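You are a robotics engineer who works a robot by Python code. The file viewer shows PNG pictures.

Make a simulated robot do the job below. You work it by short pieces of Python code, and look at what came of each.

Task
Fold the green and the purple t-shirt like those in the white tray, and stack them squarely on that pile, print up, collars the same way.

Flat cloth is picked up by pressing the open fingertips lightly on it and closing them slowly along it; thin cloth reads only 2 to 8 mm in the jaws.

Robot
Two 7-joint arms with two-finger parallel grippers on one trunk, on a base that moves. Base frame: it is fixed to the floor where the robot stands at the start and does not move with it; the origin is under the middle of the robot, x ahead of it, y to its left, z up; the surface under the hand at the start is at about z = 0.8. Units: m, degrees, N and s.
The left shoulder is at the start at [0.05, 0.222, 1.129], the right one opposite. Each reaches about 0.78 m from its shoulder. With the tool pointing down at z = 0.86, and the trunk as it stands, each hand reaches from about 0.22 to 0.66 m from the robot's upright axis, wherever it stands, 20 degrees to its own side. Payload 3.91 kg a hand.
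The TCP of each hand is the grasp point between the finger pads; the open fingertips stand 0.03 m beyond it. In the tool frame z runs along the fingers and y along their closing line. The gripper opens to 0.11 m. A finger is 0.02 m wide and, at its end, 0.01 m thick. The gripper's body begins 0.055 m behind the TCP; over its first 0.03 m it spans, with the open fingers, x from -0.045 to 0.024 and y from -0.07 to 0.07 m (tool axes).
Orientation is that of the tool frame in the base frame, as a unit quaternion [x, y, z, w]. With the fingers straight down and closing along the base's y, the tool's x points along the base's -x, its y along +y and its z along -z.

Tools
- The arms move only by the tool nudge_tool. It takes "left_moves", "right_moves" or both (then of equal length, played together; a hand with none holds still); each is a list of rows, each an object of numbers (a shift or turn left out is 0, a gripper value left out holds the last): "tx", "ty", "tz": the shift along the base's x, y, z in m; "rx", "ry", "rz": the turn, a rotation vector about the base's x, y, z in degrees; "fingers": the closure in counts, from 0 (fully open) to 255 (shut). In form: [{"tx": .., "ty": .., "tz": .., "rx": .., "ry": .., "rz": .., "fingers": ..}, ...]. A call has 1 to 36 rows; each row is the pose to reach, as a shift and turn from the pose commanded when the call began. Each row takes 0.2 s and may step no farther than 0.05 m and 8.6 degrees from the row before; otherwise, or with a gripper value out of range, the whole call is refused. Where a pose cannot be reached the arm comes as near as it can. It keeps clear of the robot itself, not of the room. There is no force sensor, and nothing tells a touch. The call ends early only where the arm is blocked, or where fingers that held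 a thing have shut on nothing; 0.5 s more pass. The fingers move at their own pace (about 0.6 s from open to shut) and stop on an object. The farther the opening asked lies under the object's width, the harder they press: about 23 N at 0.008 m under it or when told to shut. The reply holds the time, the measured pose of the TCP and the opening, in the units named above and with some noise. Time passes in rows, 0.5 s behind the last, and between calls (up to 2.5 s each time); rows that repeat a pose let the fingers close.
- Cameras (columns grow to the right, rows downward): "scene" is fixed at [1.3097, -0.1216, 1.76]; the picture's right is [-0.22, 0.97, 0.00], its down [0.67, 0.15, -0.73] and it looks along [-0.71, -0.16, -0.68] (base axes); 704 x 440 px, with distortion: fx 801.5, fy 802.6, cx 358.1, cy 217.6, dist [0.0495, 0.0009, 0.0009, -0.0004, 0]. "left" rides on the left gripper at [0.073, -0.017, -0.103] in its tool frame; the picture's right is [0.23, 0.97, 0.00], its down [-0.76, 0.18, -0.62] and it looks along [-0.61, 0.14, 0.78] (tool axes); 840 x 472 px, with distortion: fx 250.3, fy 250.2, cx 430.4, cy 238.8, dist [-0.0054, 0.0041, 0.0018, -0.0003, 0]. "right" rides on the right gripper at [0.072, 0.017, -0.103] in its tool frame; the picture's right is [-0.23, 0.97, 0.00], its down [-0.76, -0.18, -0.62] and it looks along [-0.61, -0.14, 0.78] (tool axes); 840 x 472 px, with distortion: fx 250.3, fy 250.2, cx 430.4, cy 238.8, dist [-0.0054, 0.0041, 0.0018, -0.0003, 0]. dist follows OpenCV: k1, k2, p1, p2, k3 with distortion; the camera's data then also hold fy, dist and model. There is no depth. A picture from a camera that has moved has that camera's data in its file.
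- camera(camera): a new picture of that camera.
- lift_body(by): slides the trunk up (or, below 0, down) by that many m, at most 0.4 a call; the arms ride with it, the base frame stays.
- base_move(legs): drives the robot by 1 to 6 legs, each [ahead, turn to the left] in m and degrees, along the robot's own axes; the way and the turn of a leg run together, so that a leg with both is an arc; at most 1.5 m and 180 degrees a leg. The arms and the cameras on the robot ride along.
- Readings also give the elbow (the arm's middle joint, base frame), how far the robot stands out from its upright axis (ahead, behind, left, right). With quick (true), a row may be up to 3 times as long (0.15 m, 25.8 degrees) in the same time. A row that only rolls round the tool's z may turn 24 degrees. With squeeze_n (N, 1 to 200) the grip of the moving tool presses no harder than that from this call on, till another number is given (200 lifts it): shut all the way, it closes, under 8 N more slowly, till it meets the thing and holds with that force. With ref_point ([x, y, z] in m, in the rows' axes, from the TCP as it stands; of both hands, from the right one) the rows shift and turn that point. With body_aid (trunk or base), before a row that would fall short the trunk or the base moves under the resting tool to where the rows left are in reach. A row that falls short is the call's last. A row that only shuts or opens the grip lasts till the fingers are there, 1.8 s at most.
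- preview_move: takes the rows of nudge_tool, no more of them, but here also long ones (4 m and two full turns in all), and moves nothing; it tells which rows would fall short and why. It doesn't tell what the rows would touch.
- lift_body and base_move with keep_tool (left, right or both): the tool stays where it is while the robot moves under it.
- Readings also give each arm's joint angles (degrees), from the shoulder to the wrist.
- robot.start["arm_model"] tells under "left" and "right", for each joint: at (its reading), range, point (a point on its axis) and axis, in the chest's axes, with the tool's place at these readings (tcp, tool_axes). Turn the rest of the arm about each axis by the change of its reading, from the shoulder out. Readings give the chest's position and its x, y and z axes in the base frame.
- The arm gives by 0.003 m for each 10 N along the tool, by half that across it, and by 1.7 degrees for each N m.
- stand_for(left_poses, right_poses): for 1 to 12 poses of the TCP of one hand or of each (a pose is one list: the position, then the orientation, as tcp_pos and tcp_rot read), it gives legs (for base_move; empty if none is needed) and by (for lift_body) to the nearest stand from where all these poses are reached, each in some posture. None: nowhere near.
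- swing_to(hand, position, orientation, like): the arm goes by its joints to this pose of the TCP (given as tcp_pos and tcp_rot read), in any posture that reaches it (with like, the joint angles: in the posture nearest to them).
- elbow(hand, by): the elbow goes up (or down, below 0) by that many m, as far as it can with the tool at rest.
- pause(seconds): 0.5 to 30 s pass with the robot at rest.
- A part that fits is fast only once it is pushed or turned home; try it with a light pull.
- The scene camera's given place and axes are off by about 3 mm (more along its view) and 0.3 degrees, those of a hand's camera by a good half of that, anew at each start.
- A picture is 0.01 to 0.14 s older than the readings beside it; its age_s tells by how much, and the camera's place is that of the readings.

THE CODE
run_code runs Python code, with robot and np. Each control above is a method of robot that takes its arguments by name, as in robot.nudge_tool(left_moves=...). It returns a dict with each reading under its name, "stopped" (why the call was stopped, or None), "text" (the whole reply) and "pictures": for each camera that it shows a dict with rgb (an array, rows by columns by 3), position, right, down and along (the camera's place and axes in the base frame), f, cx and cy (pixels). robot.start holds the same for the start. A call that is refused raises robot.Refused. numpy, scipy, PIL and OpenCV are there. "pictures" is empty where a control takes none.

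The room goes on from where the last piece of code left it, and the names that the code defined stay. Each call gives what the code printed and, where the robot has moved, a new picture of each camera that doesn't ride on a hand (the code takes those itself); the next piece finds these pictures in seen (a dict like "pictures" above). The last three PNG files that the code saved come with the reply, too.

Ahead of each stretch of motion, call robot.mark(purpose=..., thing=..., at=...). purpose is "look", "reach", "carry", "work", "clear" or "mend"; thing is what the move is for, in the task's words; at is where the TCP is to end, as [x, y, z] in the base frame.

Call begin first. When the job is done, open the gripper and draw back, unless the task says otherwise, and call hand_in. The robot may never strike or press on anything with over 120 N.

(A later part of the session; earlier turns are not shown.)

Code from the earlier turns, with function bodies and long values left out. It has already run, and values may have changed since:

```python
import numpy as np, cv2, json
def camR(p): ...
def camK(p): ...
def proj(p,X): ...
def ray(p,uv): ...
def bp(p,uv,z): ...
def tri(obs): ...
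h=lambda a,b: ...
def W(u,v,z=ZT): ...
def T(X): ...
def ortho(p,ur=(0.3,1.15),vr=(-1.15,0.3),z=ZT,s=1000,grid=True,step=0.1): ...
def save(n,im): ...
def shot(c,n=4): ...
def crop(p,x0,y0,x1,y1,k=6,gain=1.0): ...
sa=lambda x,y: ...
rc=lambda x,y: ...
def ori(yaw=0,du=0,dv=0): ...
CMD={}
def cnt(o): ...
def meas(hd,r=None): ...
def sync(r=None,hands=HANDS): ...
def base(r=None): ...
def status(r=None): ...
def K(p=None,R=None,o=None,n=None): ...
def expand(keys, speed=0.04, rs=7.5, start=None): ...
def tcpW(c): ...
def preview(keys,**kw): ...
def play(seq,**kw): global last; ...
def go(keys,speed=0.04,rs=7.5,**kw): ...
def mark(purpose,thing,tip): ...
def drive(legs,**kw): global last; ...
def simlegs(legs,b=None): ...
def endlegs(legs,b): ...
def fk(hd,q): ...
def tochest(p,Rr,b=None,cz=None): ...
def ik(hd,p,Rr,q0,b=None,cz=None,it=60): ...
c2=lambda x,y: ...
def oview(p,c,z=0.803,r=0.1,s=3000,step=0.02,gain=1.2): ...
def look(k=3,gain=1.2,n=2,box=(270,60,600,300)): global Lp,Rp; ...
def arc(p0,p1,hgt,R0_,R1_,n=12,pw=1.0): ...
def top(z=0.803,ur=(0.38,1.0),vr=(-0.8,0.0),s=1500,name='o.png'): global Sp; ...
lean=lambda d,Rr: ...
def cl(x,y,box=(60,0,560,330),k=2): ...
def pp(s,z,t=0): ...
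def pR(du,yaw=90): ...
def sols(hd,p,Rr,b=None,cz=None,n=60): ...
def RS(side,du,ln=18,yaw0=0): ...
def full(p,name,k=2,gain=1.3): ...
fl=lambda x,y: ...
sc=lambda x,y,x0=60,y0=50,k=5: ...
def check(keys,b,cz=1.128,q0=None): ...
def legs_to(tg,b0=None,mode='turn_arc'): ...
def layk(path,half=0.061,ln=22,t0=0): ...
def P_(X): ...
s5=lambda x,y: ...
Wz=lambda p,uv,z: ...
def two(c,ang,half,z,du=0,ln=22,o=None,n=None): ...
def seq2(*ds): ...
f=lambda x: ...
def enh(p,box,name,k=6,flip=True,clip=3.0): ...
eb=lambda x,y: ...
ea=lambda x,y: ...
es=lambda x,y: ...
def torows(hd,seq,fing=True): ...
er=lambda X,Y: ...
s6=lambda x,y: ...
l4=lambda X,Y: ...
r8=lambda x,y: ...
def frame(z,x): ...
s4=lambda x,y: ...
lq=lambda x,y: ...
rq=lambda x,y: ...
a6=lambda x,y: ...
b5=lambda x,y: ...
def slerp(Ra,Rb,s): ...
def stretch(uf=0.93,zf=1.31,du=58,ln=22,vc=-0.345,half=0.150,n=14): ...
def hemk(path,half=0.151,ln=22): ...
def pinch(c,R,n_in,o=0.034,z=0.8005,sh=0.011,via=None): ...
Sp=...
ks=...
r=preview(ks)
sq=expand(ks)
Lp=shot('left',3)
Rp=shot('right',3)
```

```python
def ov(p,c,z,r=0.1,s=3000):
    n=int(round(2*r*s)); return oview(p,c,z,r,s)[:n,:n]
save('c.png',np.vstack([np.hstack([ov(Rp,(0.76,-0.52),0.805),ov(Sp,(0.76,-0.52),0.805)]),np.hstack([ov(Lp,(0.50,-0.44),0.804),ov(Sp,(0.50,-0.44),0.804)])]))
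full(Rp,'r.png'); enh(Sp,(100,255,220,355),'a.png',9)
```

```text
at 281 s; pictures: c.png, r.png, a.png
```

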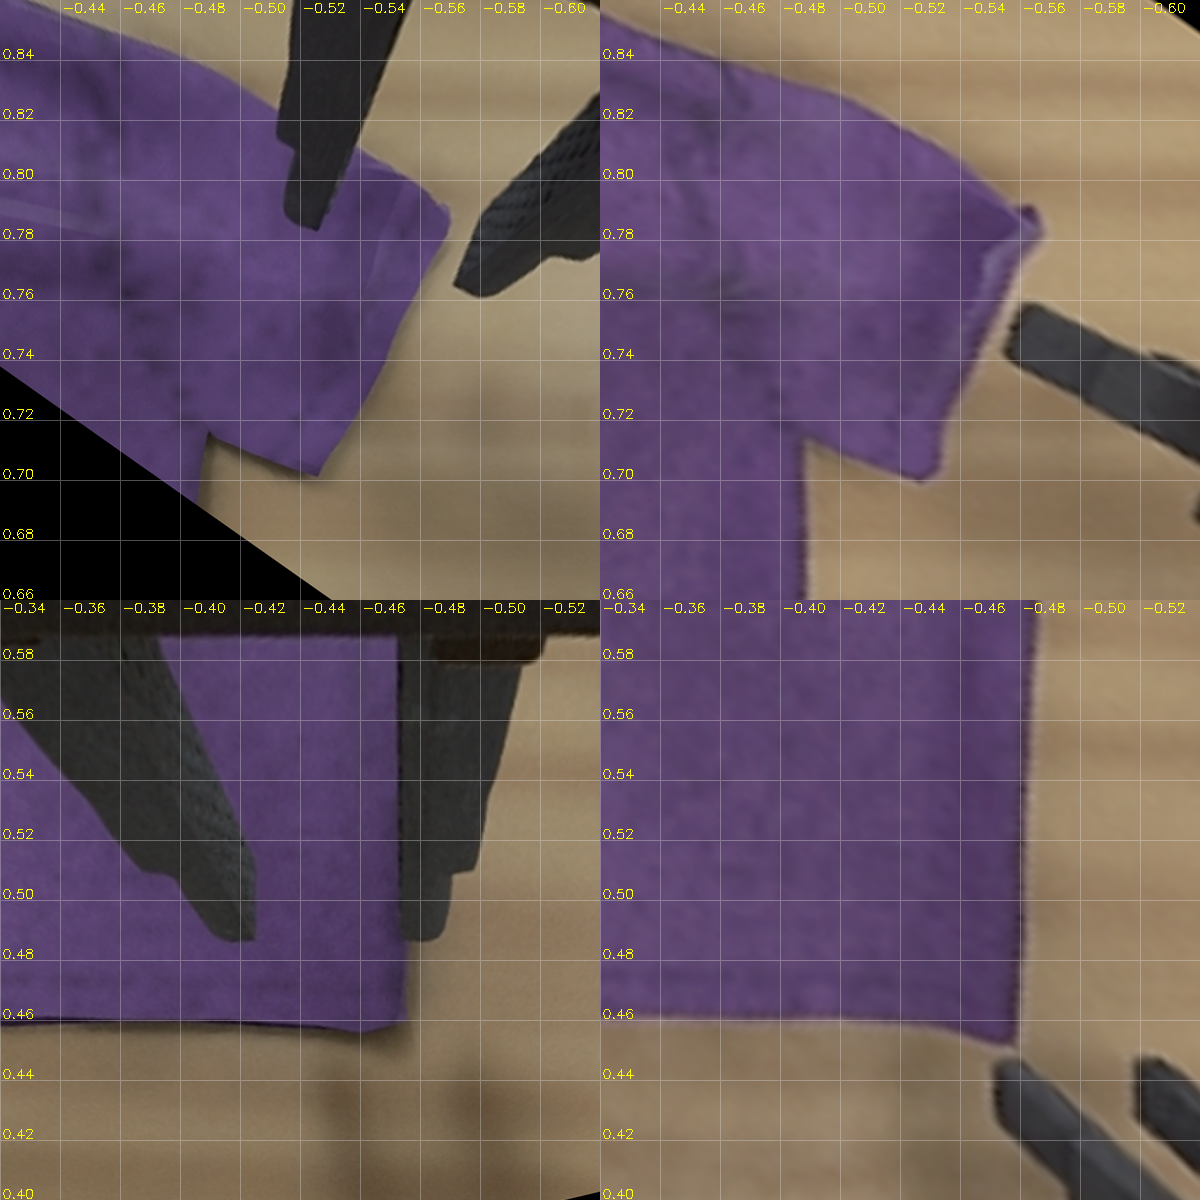

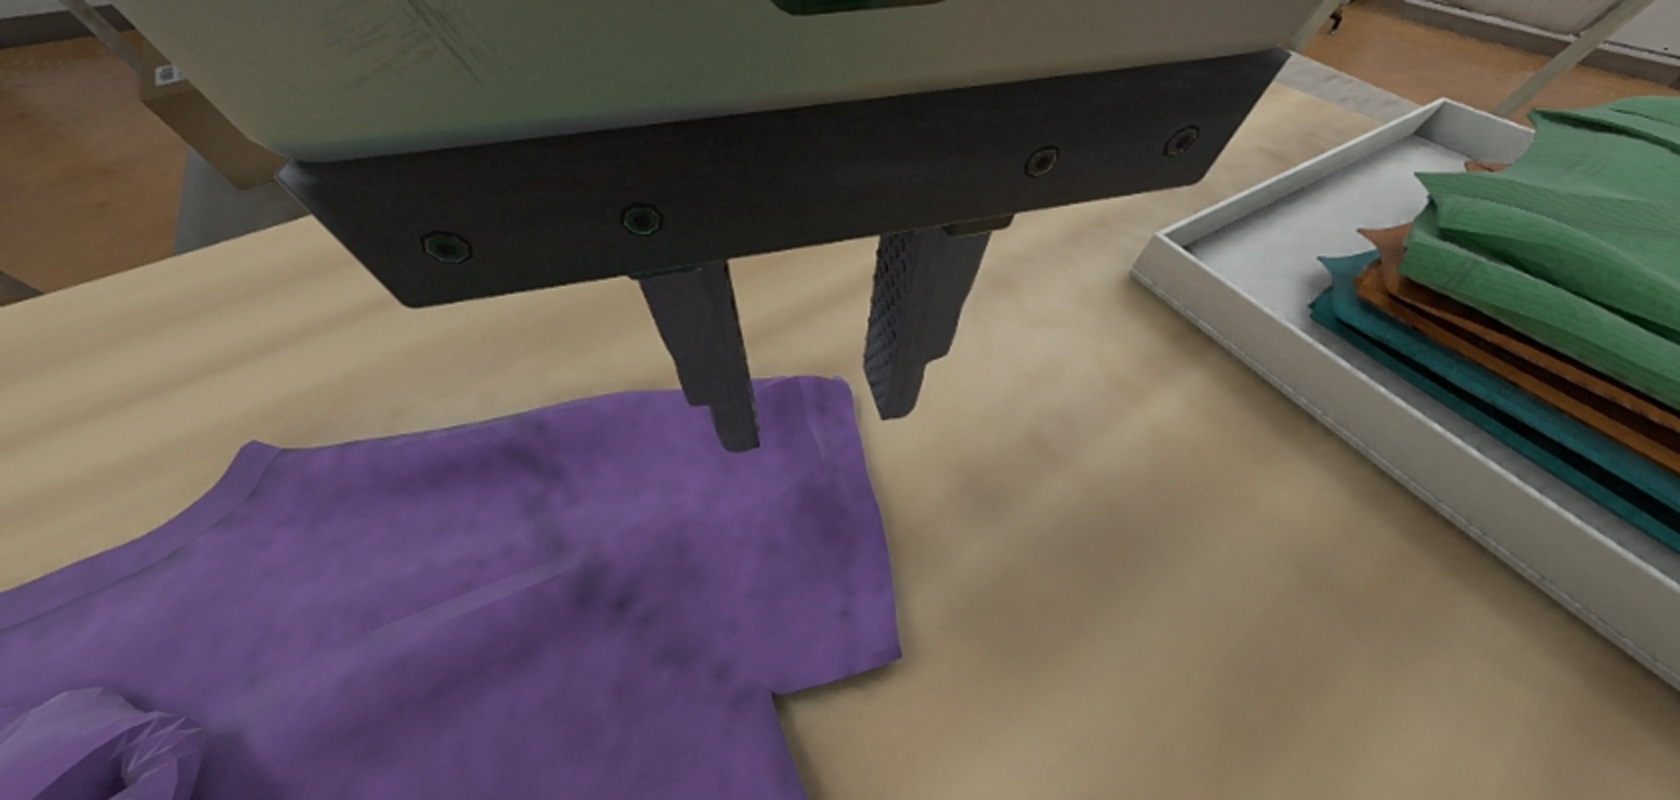

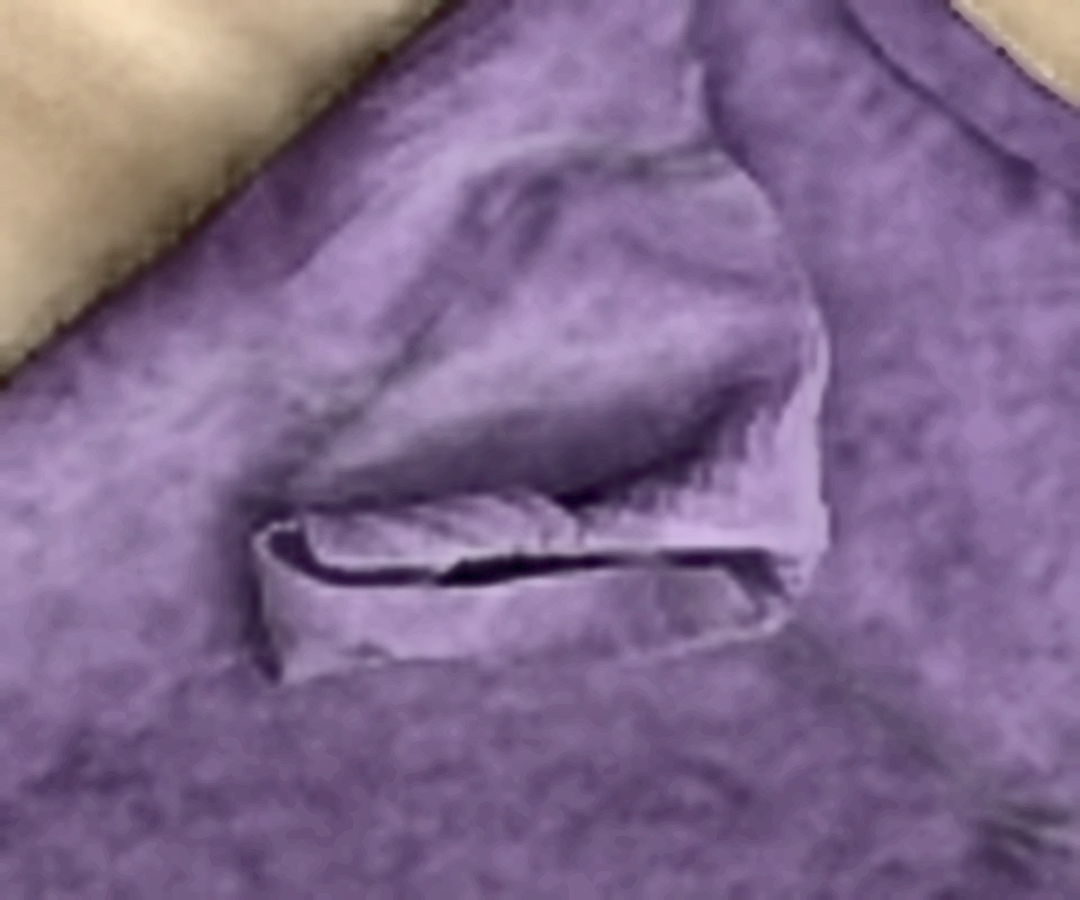

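```python
Rw=ori(yaw=-32,du=18)
ks={'right':[K((0.772,-0.40,0.865),ori(yaw=-28,du=10),0.01),K((0.776,-0.305,0.85),Rw,0.006),K((0.770,-0.298,0.820),Rw,0.006,2),K((0.745,-0.330,0.819),Rw,n=2),K((0.718,-0.368,0.8165),Rw,n=3),K((0.725,-0.41,0.855),ori(yaw=-28,du=12),0.02),K((0.768,-0.535,0.85),ori(yaw=-25),0.034)]}
r=preview(ks)
if 'every row' in r['text']:
    mark('mend','purple t-shirt (stroke the left cuff flat)',(0.718,-0.368,0.8165))
    go(ks); top(ur=(0.38,1.02),vr=(-0.7,0.0)); enh(Sp,(100,255,220,355),'a.png',9); Rp=shot('right',3); full(Rp,'r.png')
```

```text
rows 20 | every row is in reach
t 285.6 stopped None base [ 0.209 -0.343  0.736] chest z 1.1265
left tip [ 0.4775 -0.4558  0.8502] err mm [-0.5  0.2  0.2] ang 0.1 open 0.0343 elbow [ 0.54 -0.19  1.16] q [97.1, -10.3, -105.7, 100.4, -85.9, 72.2, -71.6]
right tip [ 0.7679 -0.5351  0.8508] err mm [-0.1 -0.1  0.8] ang 0.2 open 0.0337 elbow [ 0.53 -0.69  1.08] q [79.7, 30.3, -82.7, 67.5, -99.1, 88.4, -117.7]
at 286 s; pictures: scene, o.png, a.png, r.png
```

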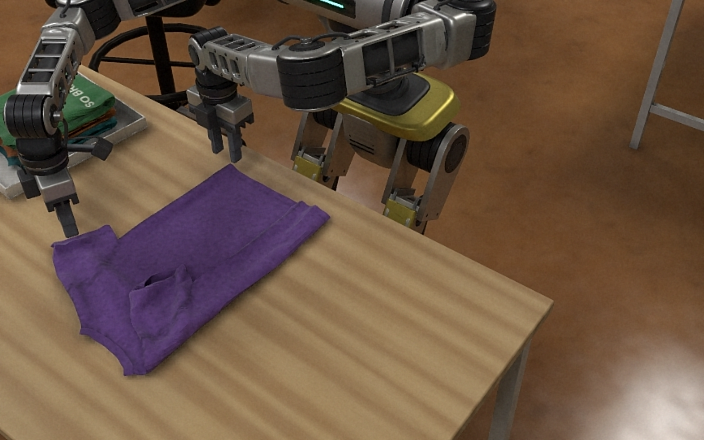

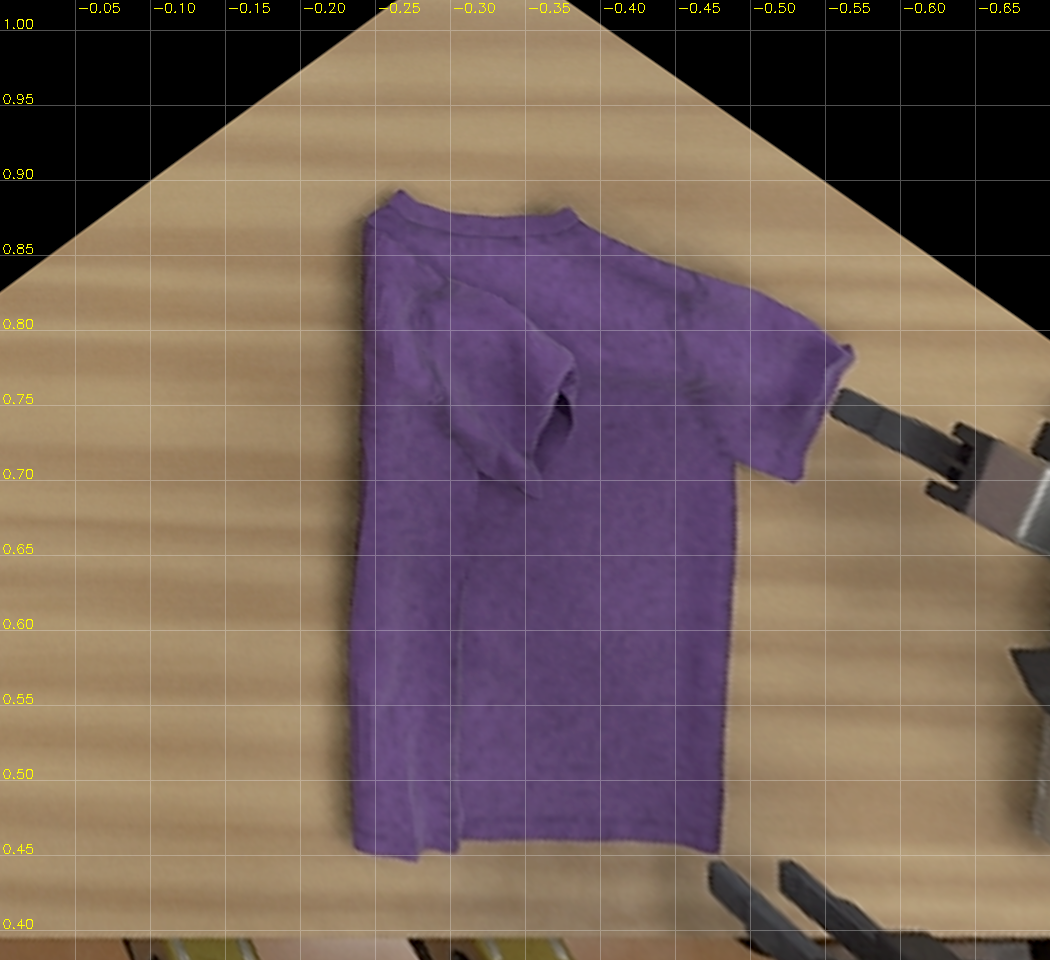

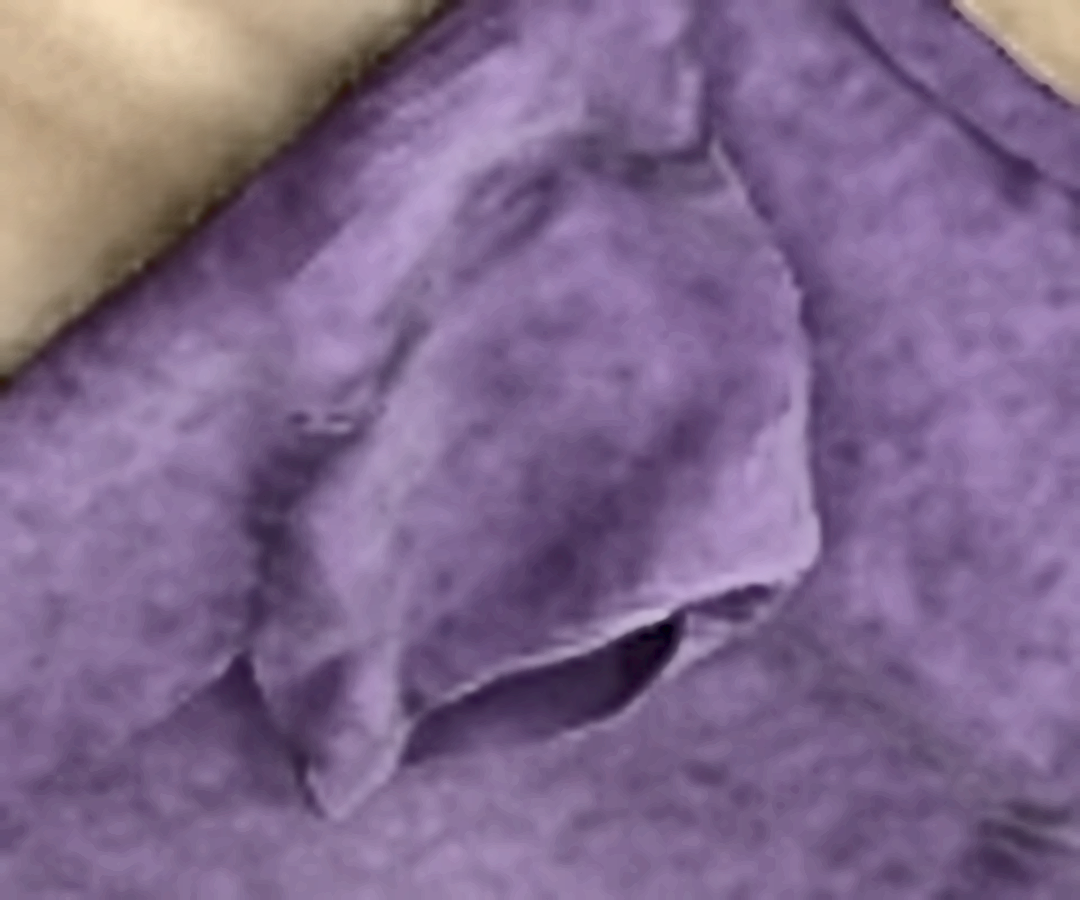

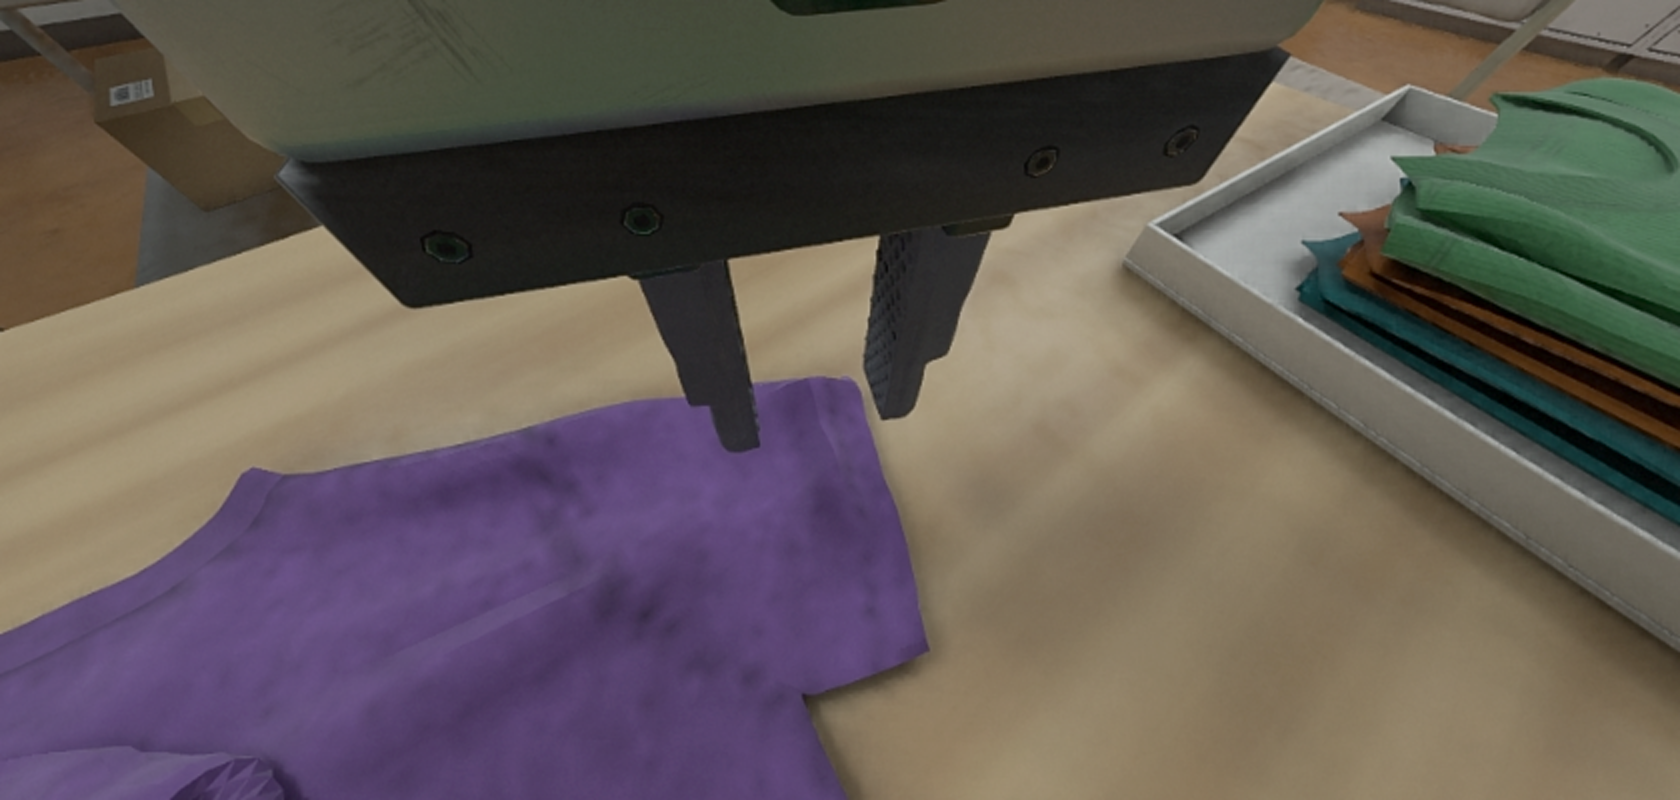

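```python
ks={'right':pinch((0.774,-0.5385),ori(yaw=-26),(0.44,0.9))[1:],'left':pinch((0.4745,-0.454),ori(yaw=0),(0,1))[1:]}
r=preview(ks)
if 'every row' in r['text']:
    mark('reach','purple t-shirt (right sleeve and right hem corner)',ks['right'][-2]['p'])
    go(ks); look(); top(ur=(0.38,1.02),vr=(-0.7,0.0))
```

```text
rows 13 | every row is in reach
t 288.9 stopped None base [ 0.209 -0.343  0.736] chest z 1.1255
left tip [ 0.4737 -0.4428  0.8028] err mm [-0.8 -1.8  2.3] ang 0.4 open 0.0059 elbow [ 0.55 -0.19  1.14] q [93.8, -10.1, -112.5, 101.5, -90.8, 66.4, -69.6]
right tip [ 0.7794 -0.5269  0.8027] err mm [-0.3 -0.1  2.2] ang 0.5 open 0.0064 elbow [ 0.53 -0.67  1.06] q [75.9, 25.6, -84.2, 59.6, -101.2, 83.2, -119.0]
at 289 s; pictures: scene, lr.png, o.png
```

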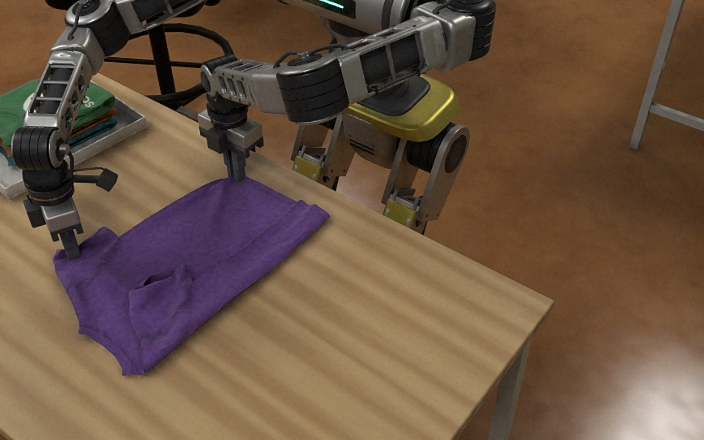

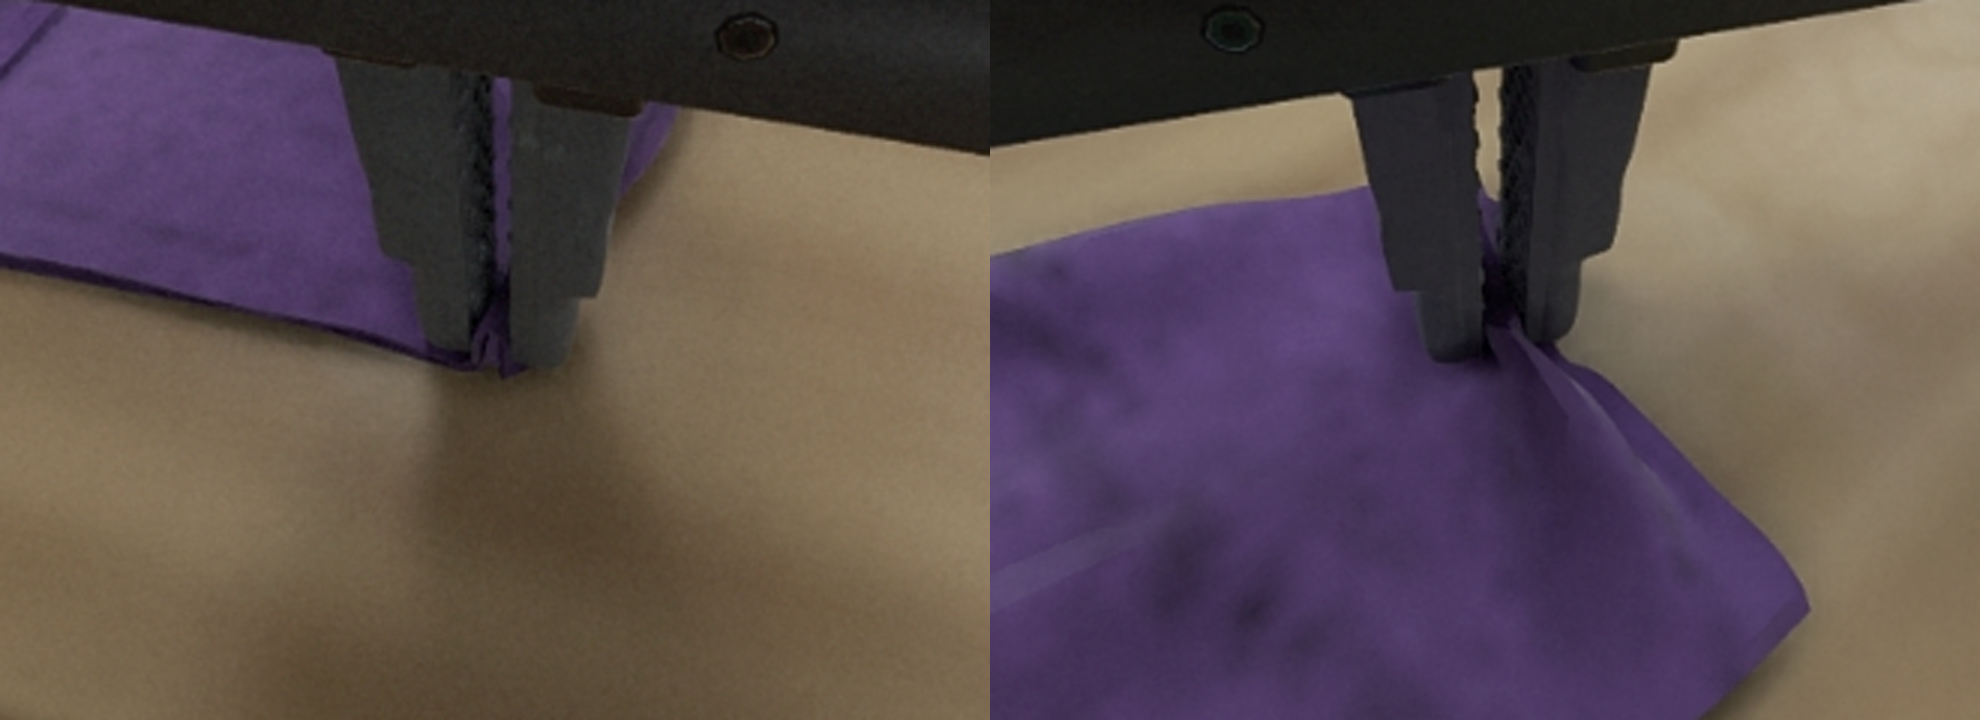

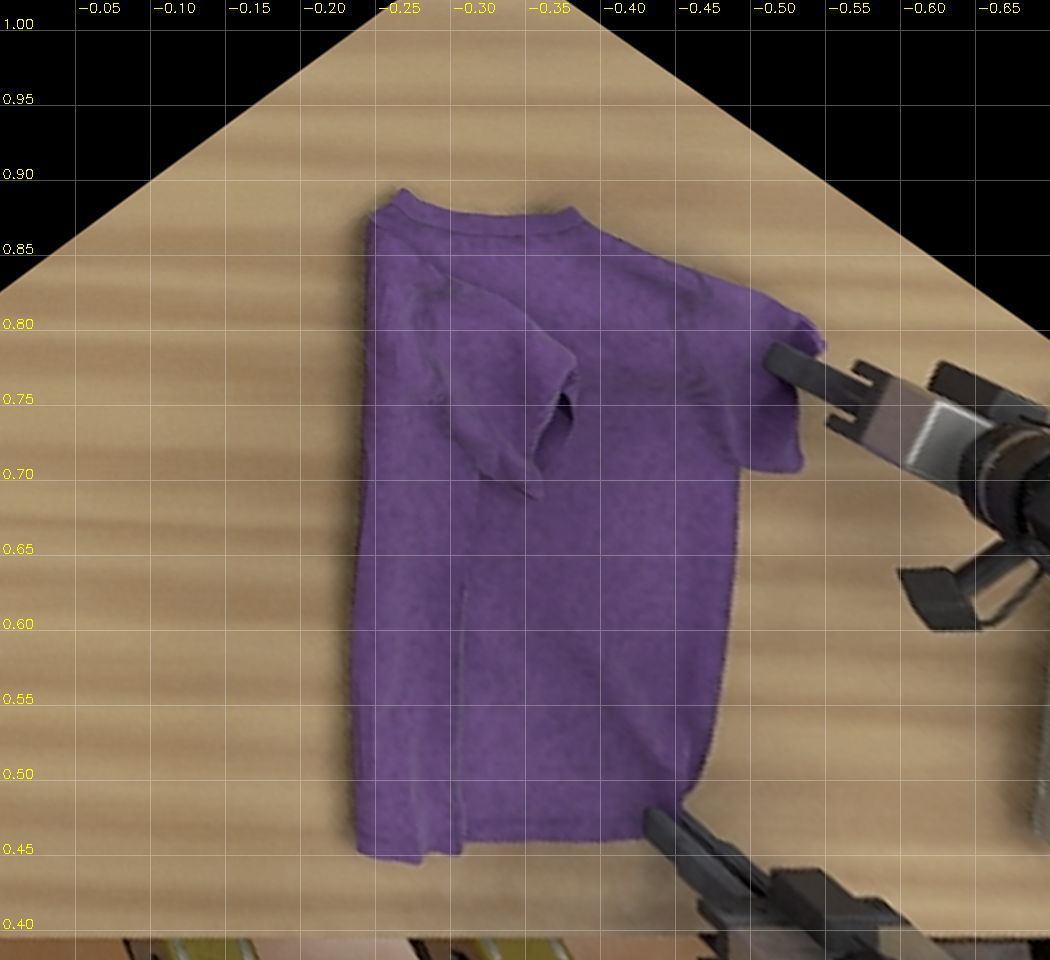

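```python
ks={'right':arc((0.780,-0.527,0.803),(0.777,-0.321,0.828),0.080,CMD['right']['R'],ori(yaw=15,du=25,dv=-20),14),
    'left':arc((0.4745,-0.442,0.803),(0.4755,-0.386,0.814),0.024,CMD['left']['R'],ori(dv=-35),14)}
r=preview(ks)
if 'every row' in r['text']:
    mark('work','purple t-shirt (fold the right side in)',ks['right'][-1]['p'])
    go(ks); top(ur=(0.38,1.02),vr=(-0.7,0.0)); Lp=shot('left',2); Rp=shot('right',2);  full(Lp,'l.png'); full(Rp,'r.png')
```

```text
rows 14 | every row is in reach
t 292.7 stopped None base [ 0.209 -0.343  0.736] chest z 1.1255
left tip [ 0.475  -0.3863  0.8145] err mm [-0.5 -0.3  0.5] ang 0.4 open 0.0056 elbow [0.52 0.01 1.1 ] q [85.3, 28.1, -116.1, 128.5, -125.4, 37.3, -67.1]
right tip [ 0.7769 -0.3195  0.8284] err mm [-0.1  1.5  0.4] ang 0.2 open 0.0035 elbow [ 0.55 -0.49  1.08] q [82.3, -9.9, -102.8, 53.3, -120.7, 85.4, -125.1]
at 293 s; pictures: scene, o.png, l.png, r.png
```

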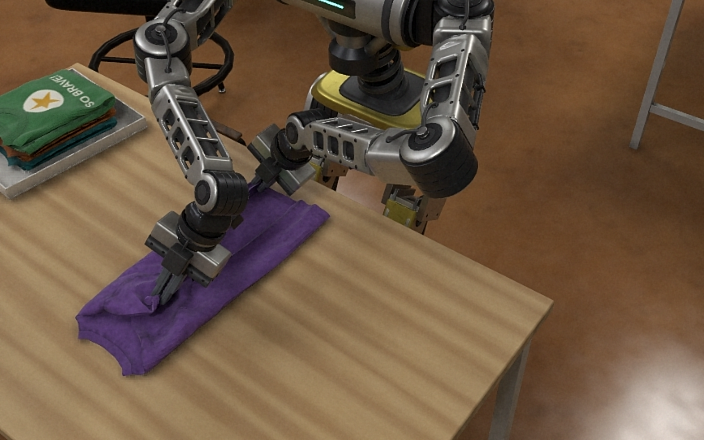

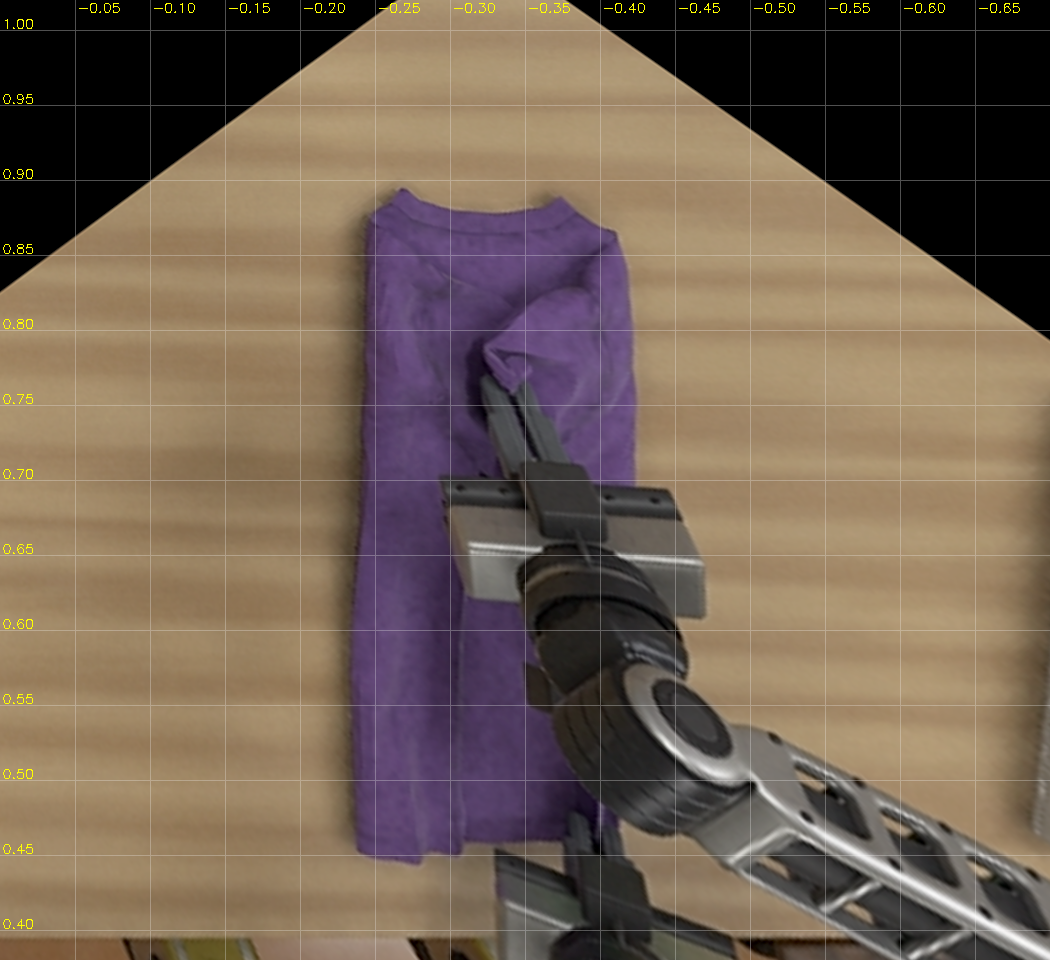

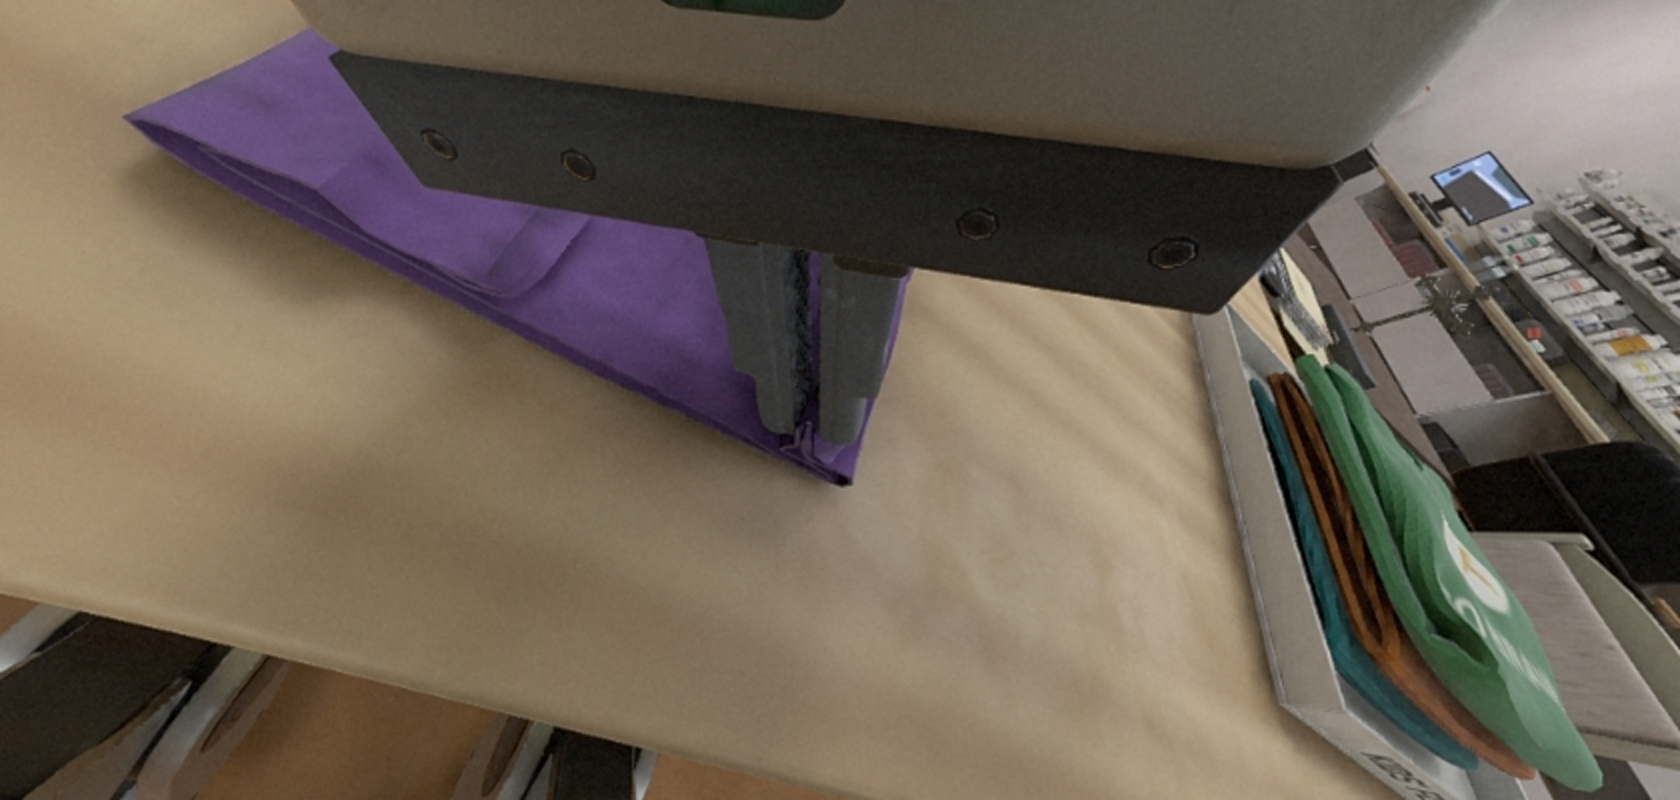

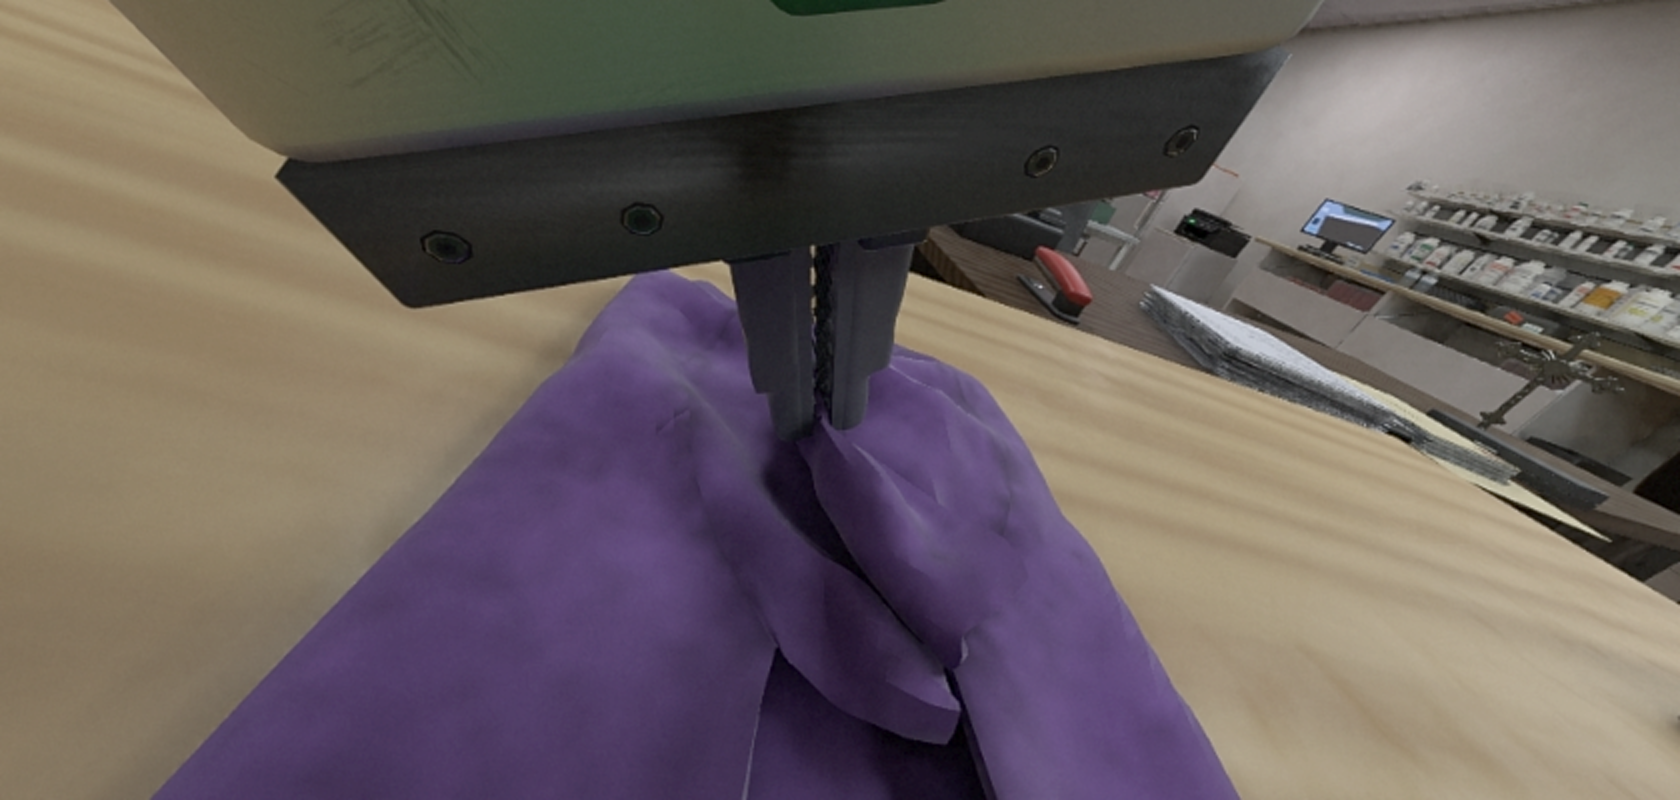

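```python
RL=ori(yaw=90,dv=-18); RR=ori(yaw=-90,dv=18)
ks={'right':[K((0.775,-0.326,0.829),ori(yaw=15,du=22,dv=-8),0.040,2),K((0.764,-0.268,0.826),ori(yaw=15,du=25,dv=-4),0.040,3),K((0.755,-0.275,0.875),ori(yaw=8,du=22),0.036),K((0.66,-0.40,0.91),ori(yaw=-35,du=10,dv=8),0.036),K((0.50,-0.40,0.875),ori(yaw=-85,dv=18),0.036),K((0.481,-0.382,0.85),RR,0.036)],
    'left':[K((0.4755,-0.384,0.8145),ori(dv=-12),0.030,2),K((0.4755,-0.336,0.8135),ori(dv=-4),0.030,3),K((0.475,-0.30,0.865),ori(yaw=10,dv=-8),0.036),K((0.47,-0.22,0.90),ori(yaw=50,dv=-14),0.036),K((0.478,-0.245,0.875),ori(yaw=88,dv=-18),0.036),K((0.481,-0.266,0.85),RL,0.036)]}
r=preview(ks,rs=8.3)
if 'every row' in r['text']:
    mark('reach','purple t-shirt (smooth the right flap, then the hem)',(0.481,-0.382,0.80))
    go(ks,rs=8.3); top(ur=(0.38,1.02),vr=(-0.7,0.0)); Lp=shot('left',3); Rp=shot('right',3); enh(Sp,(90,250,220,360),'a.png',9)
    save('c.png',np.hstack([ov(Lp,(0.50,-0.27),0.807),ov(Rp,(0.50,-0.38),0.807)]))
```

```text
rows 22 | every row is in reach
t 298.2 stopped None base [ 0.209 -0.343  0.736] chest z 1.1263
left tip [ 0.4805 -0.2665  0.85  ] err mm [-0.5 -0.5 -0. ] ang 0.3 open 0.0365 elbow [0.48 0.07 1.16] q [99.7, 43.3, -117.2, 138.3, -102.9, 53.3, 5.4]
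right tip [ 0.4805 -0.3815  0.8504] err mm [-0.5  0.5  0.4] ang 0.2 open 0.0356 elbow [ 0.48 -0.73  1.01] q [59.7, 38.6, -76.8, 136.0, -111.9, 84.1, 3.3]
at 298 s; pictures: scene, o.png, a.png, c.png
```

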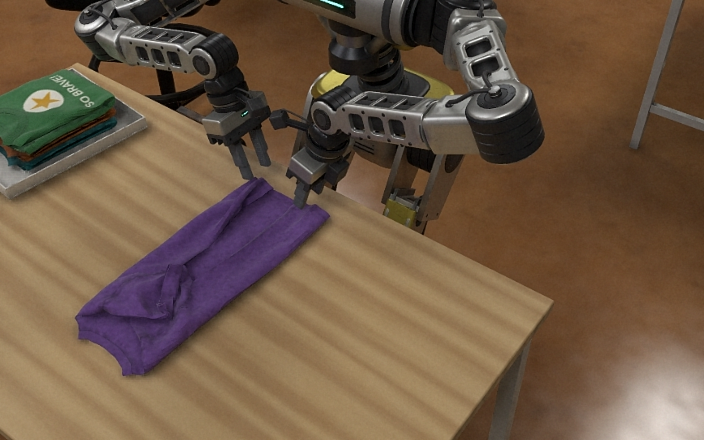

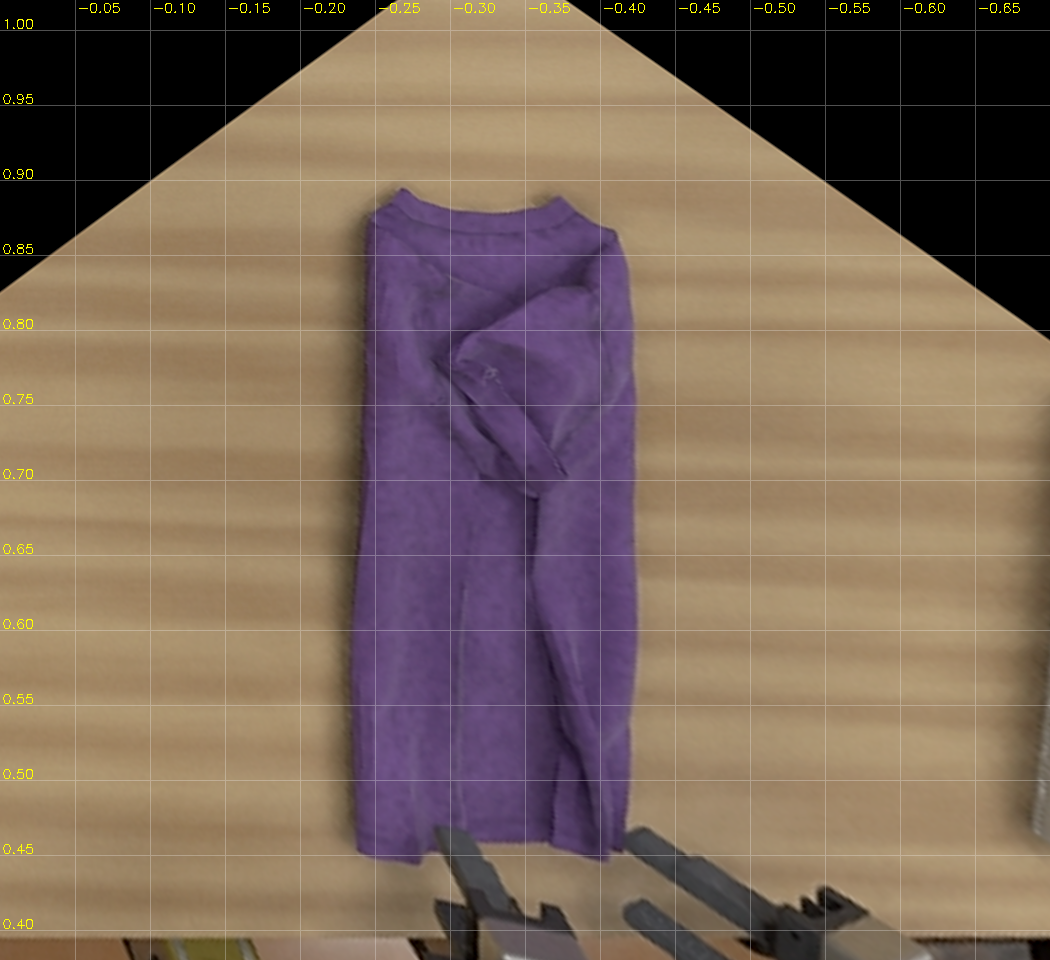

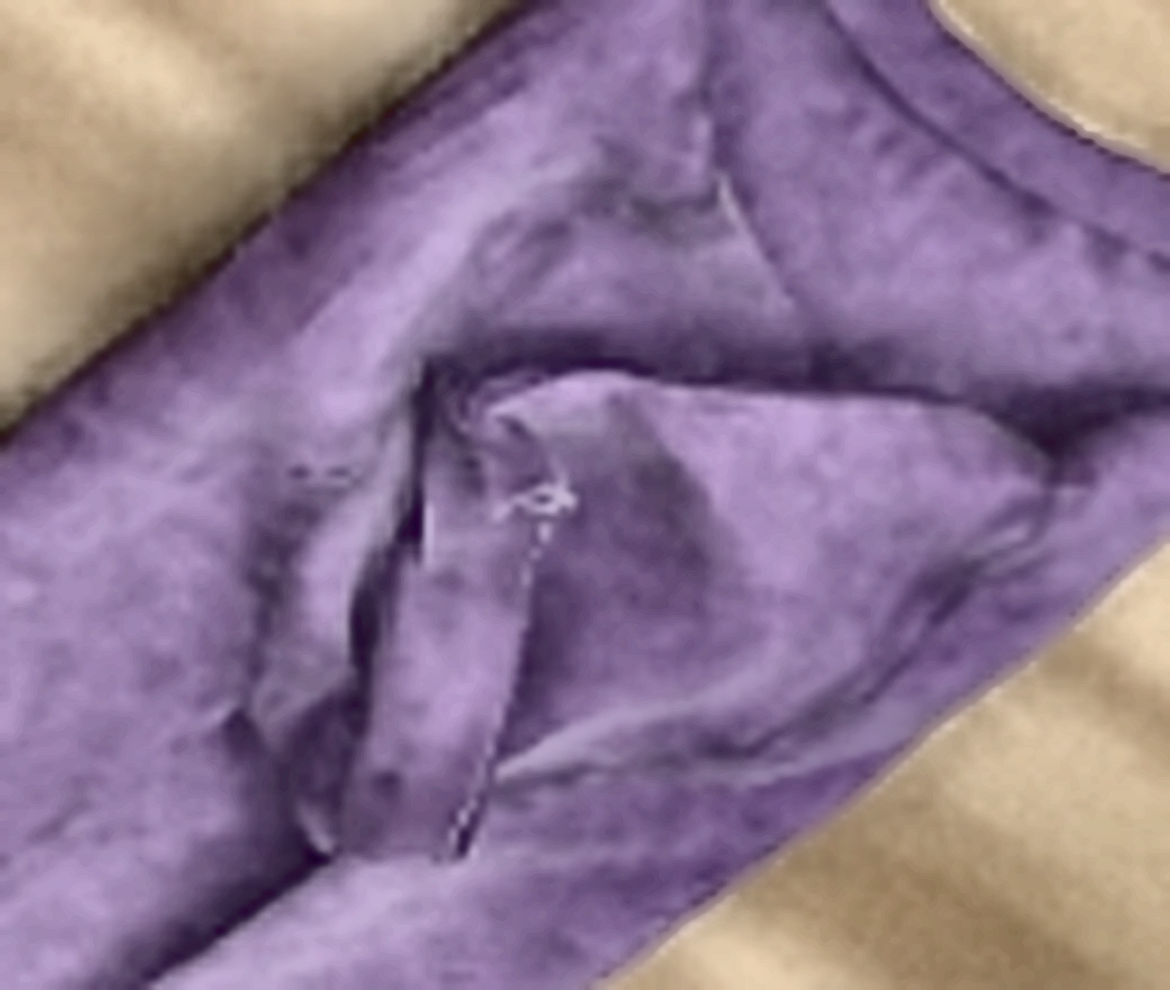

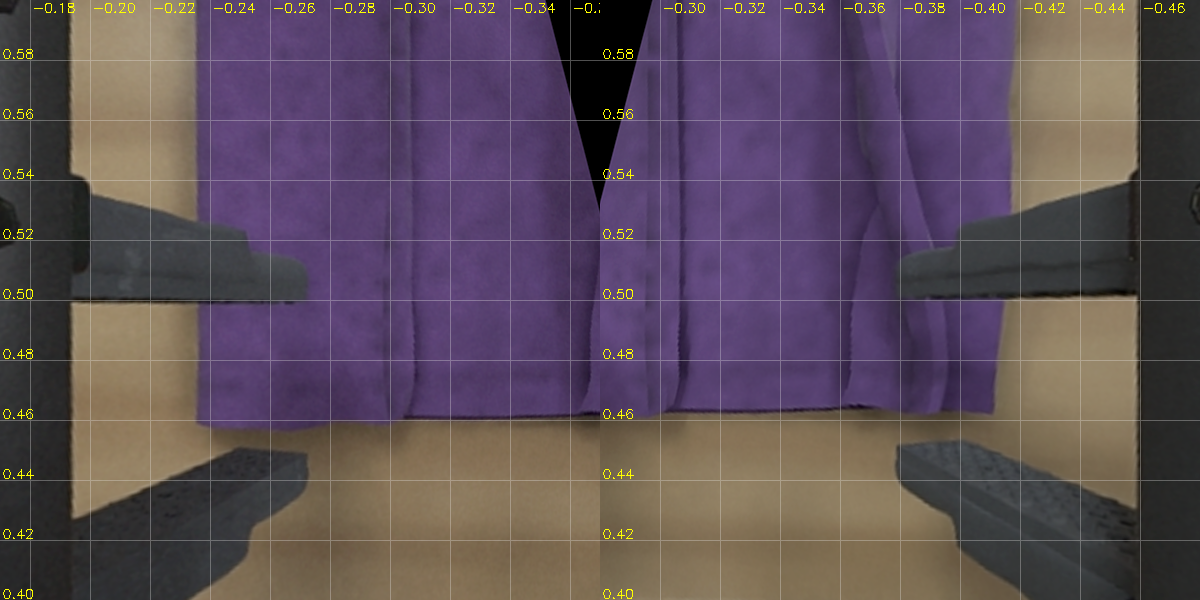

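```python
ks={'left':pinch((0.480,-0.263),RL,(1,0),o=0.036,z=0.8045)[1:],'right':pinch((0.483,-0.384),RR,(1,0),o=0.036,z=0.8045)[1:]}
r=preview(ks)
if 'every row' in r['text']:
    mark('reach','purple t-shirt (hem)',ks['right'][-2]['p'])
    go(ks); look(); top(ur=(0.38,1.02),vr=(-0.7,0.0))
```

```text
rows 12 | every row is in reach
t 301.7 stopped None base [ 0.209 -0.343  0.736] chest z 1.1265
left tip [ 0.4917 -0.2635  0.8068] err mm [-1.3 -0.5  2.3] ang 0.3 open 0.0038 elbow [0.49 0.07 1.13] q [94.0, 42.1, -121.3, 132.9, -109.6, 49.1, 3.6]
right tip [ 0.4948 -0.3831  0.8071] err mm [-1.2  0.9  2.6] ang 0.4 open 0.0081 elbow [ 0.46 -0.74  0.99] q [55.3, 39.7, -80.2, 130.2, -117.3, 78.6, -3.0]
at 302 s; pictures: scene, lr.png, o.png
```

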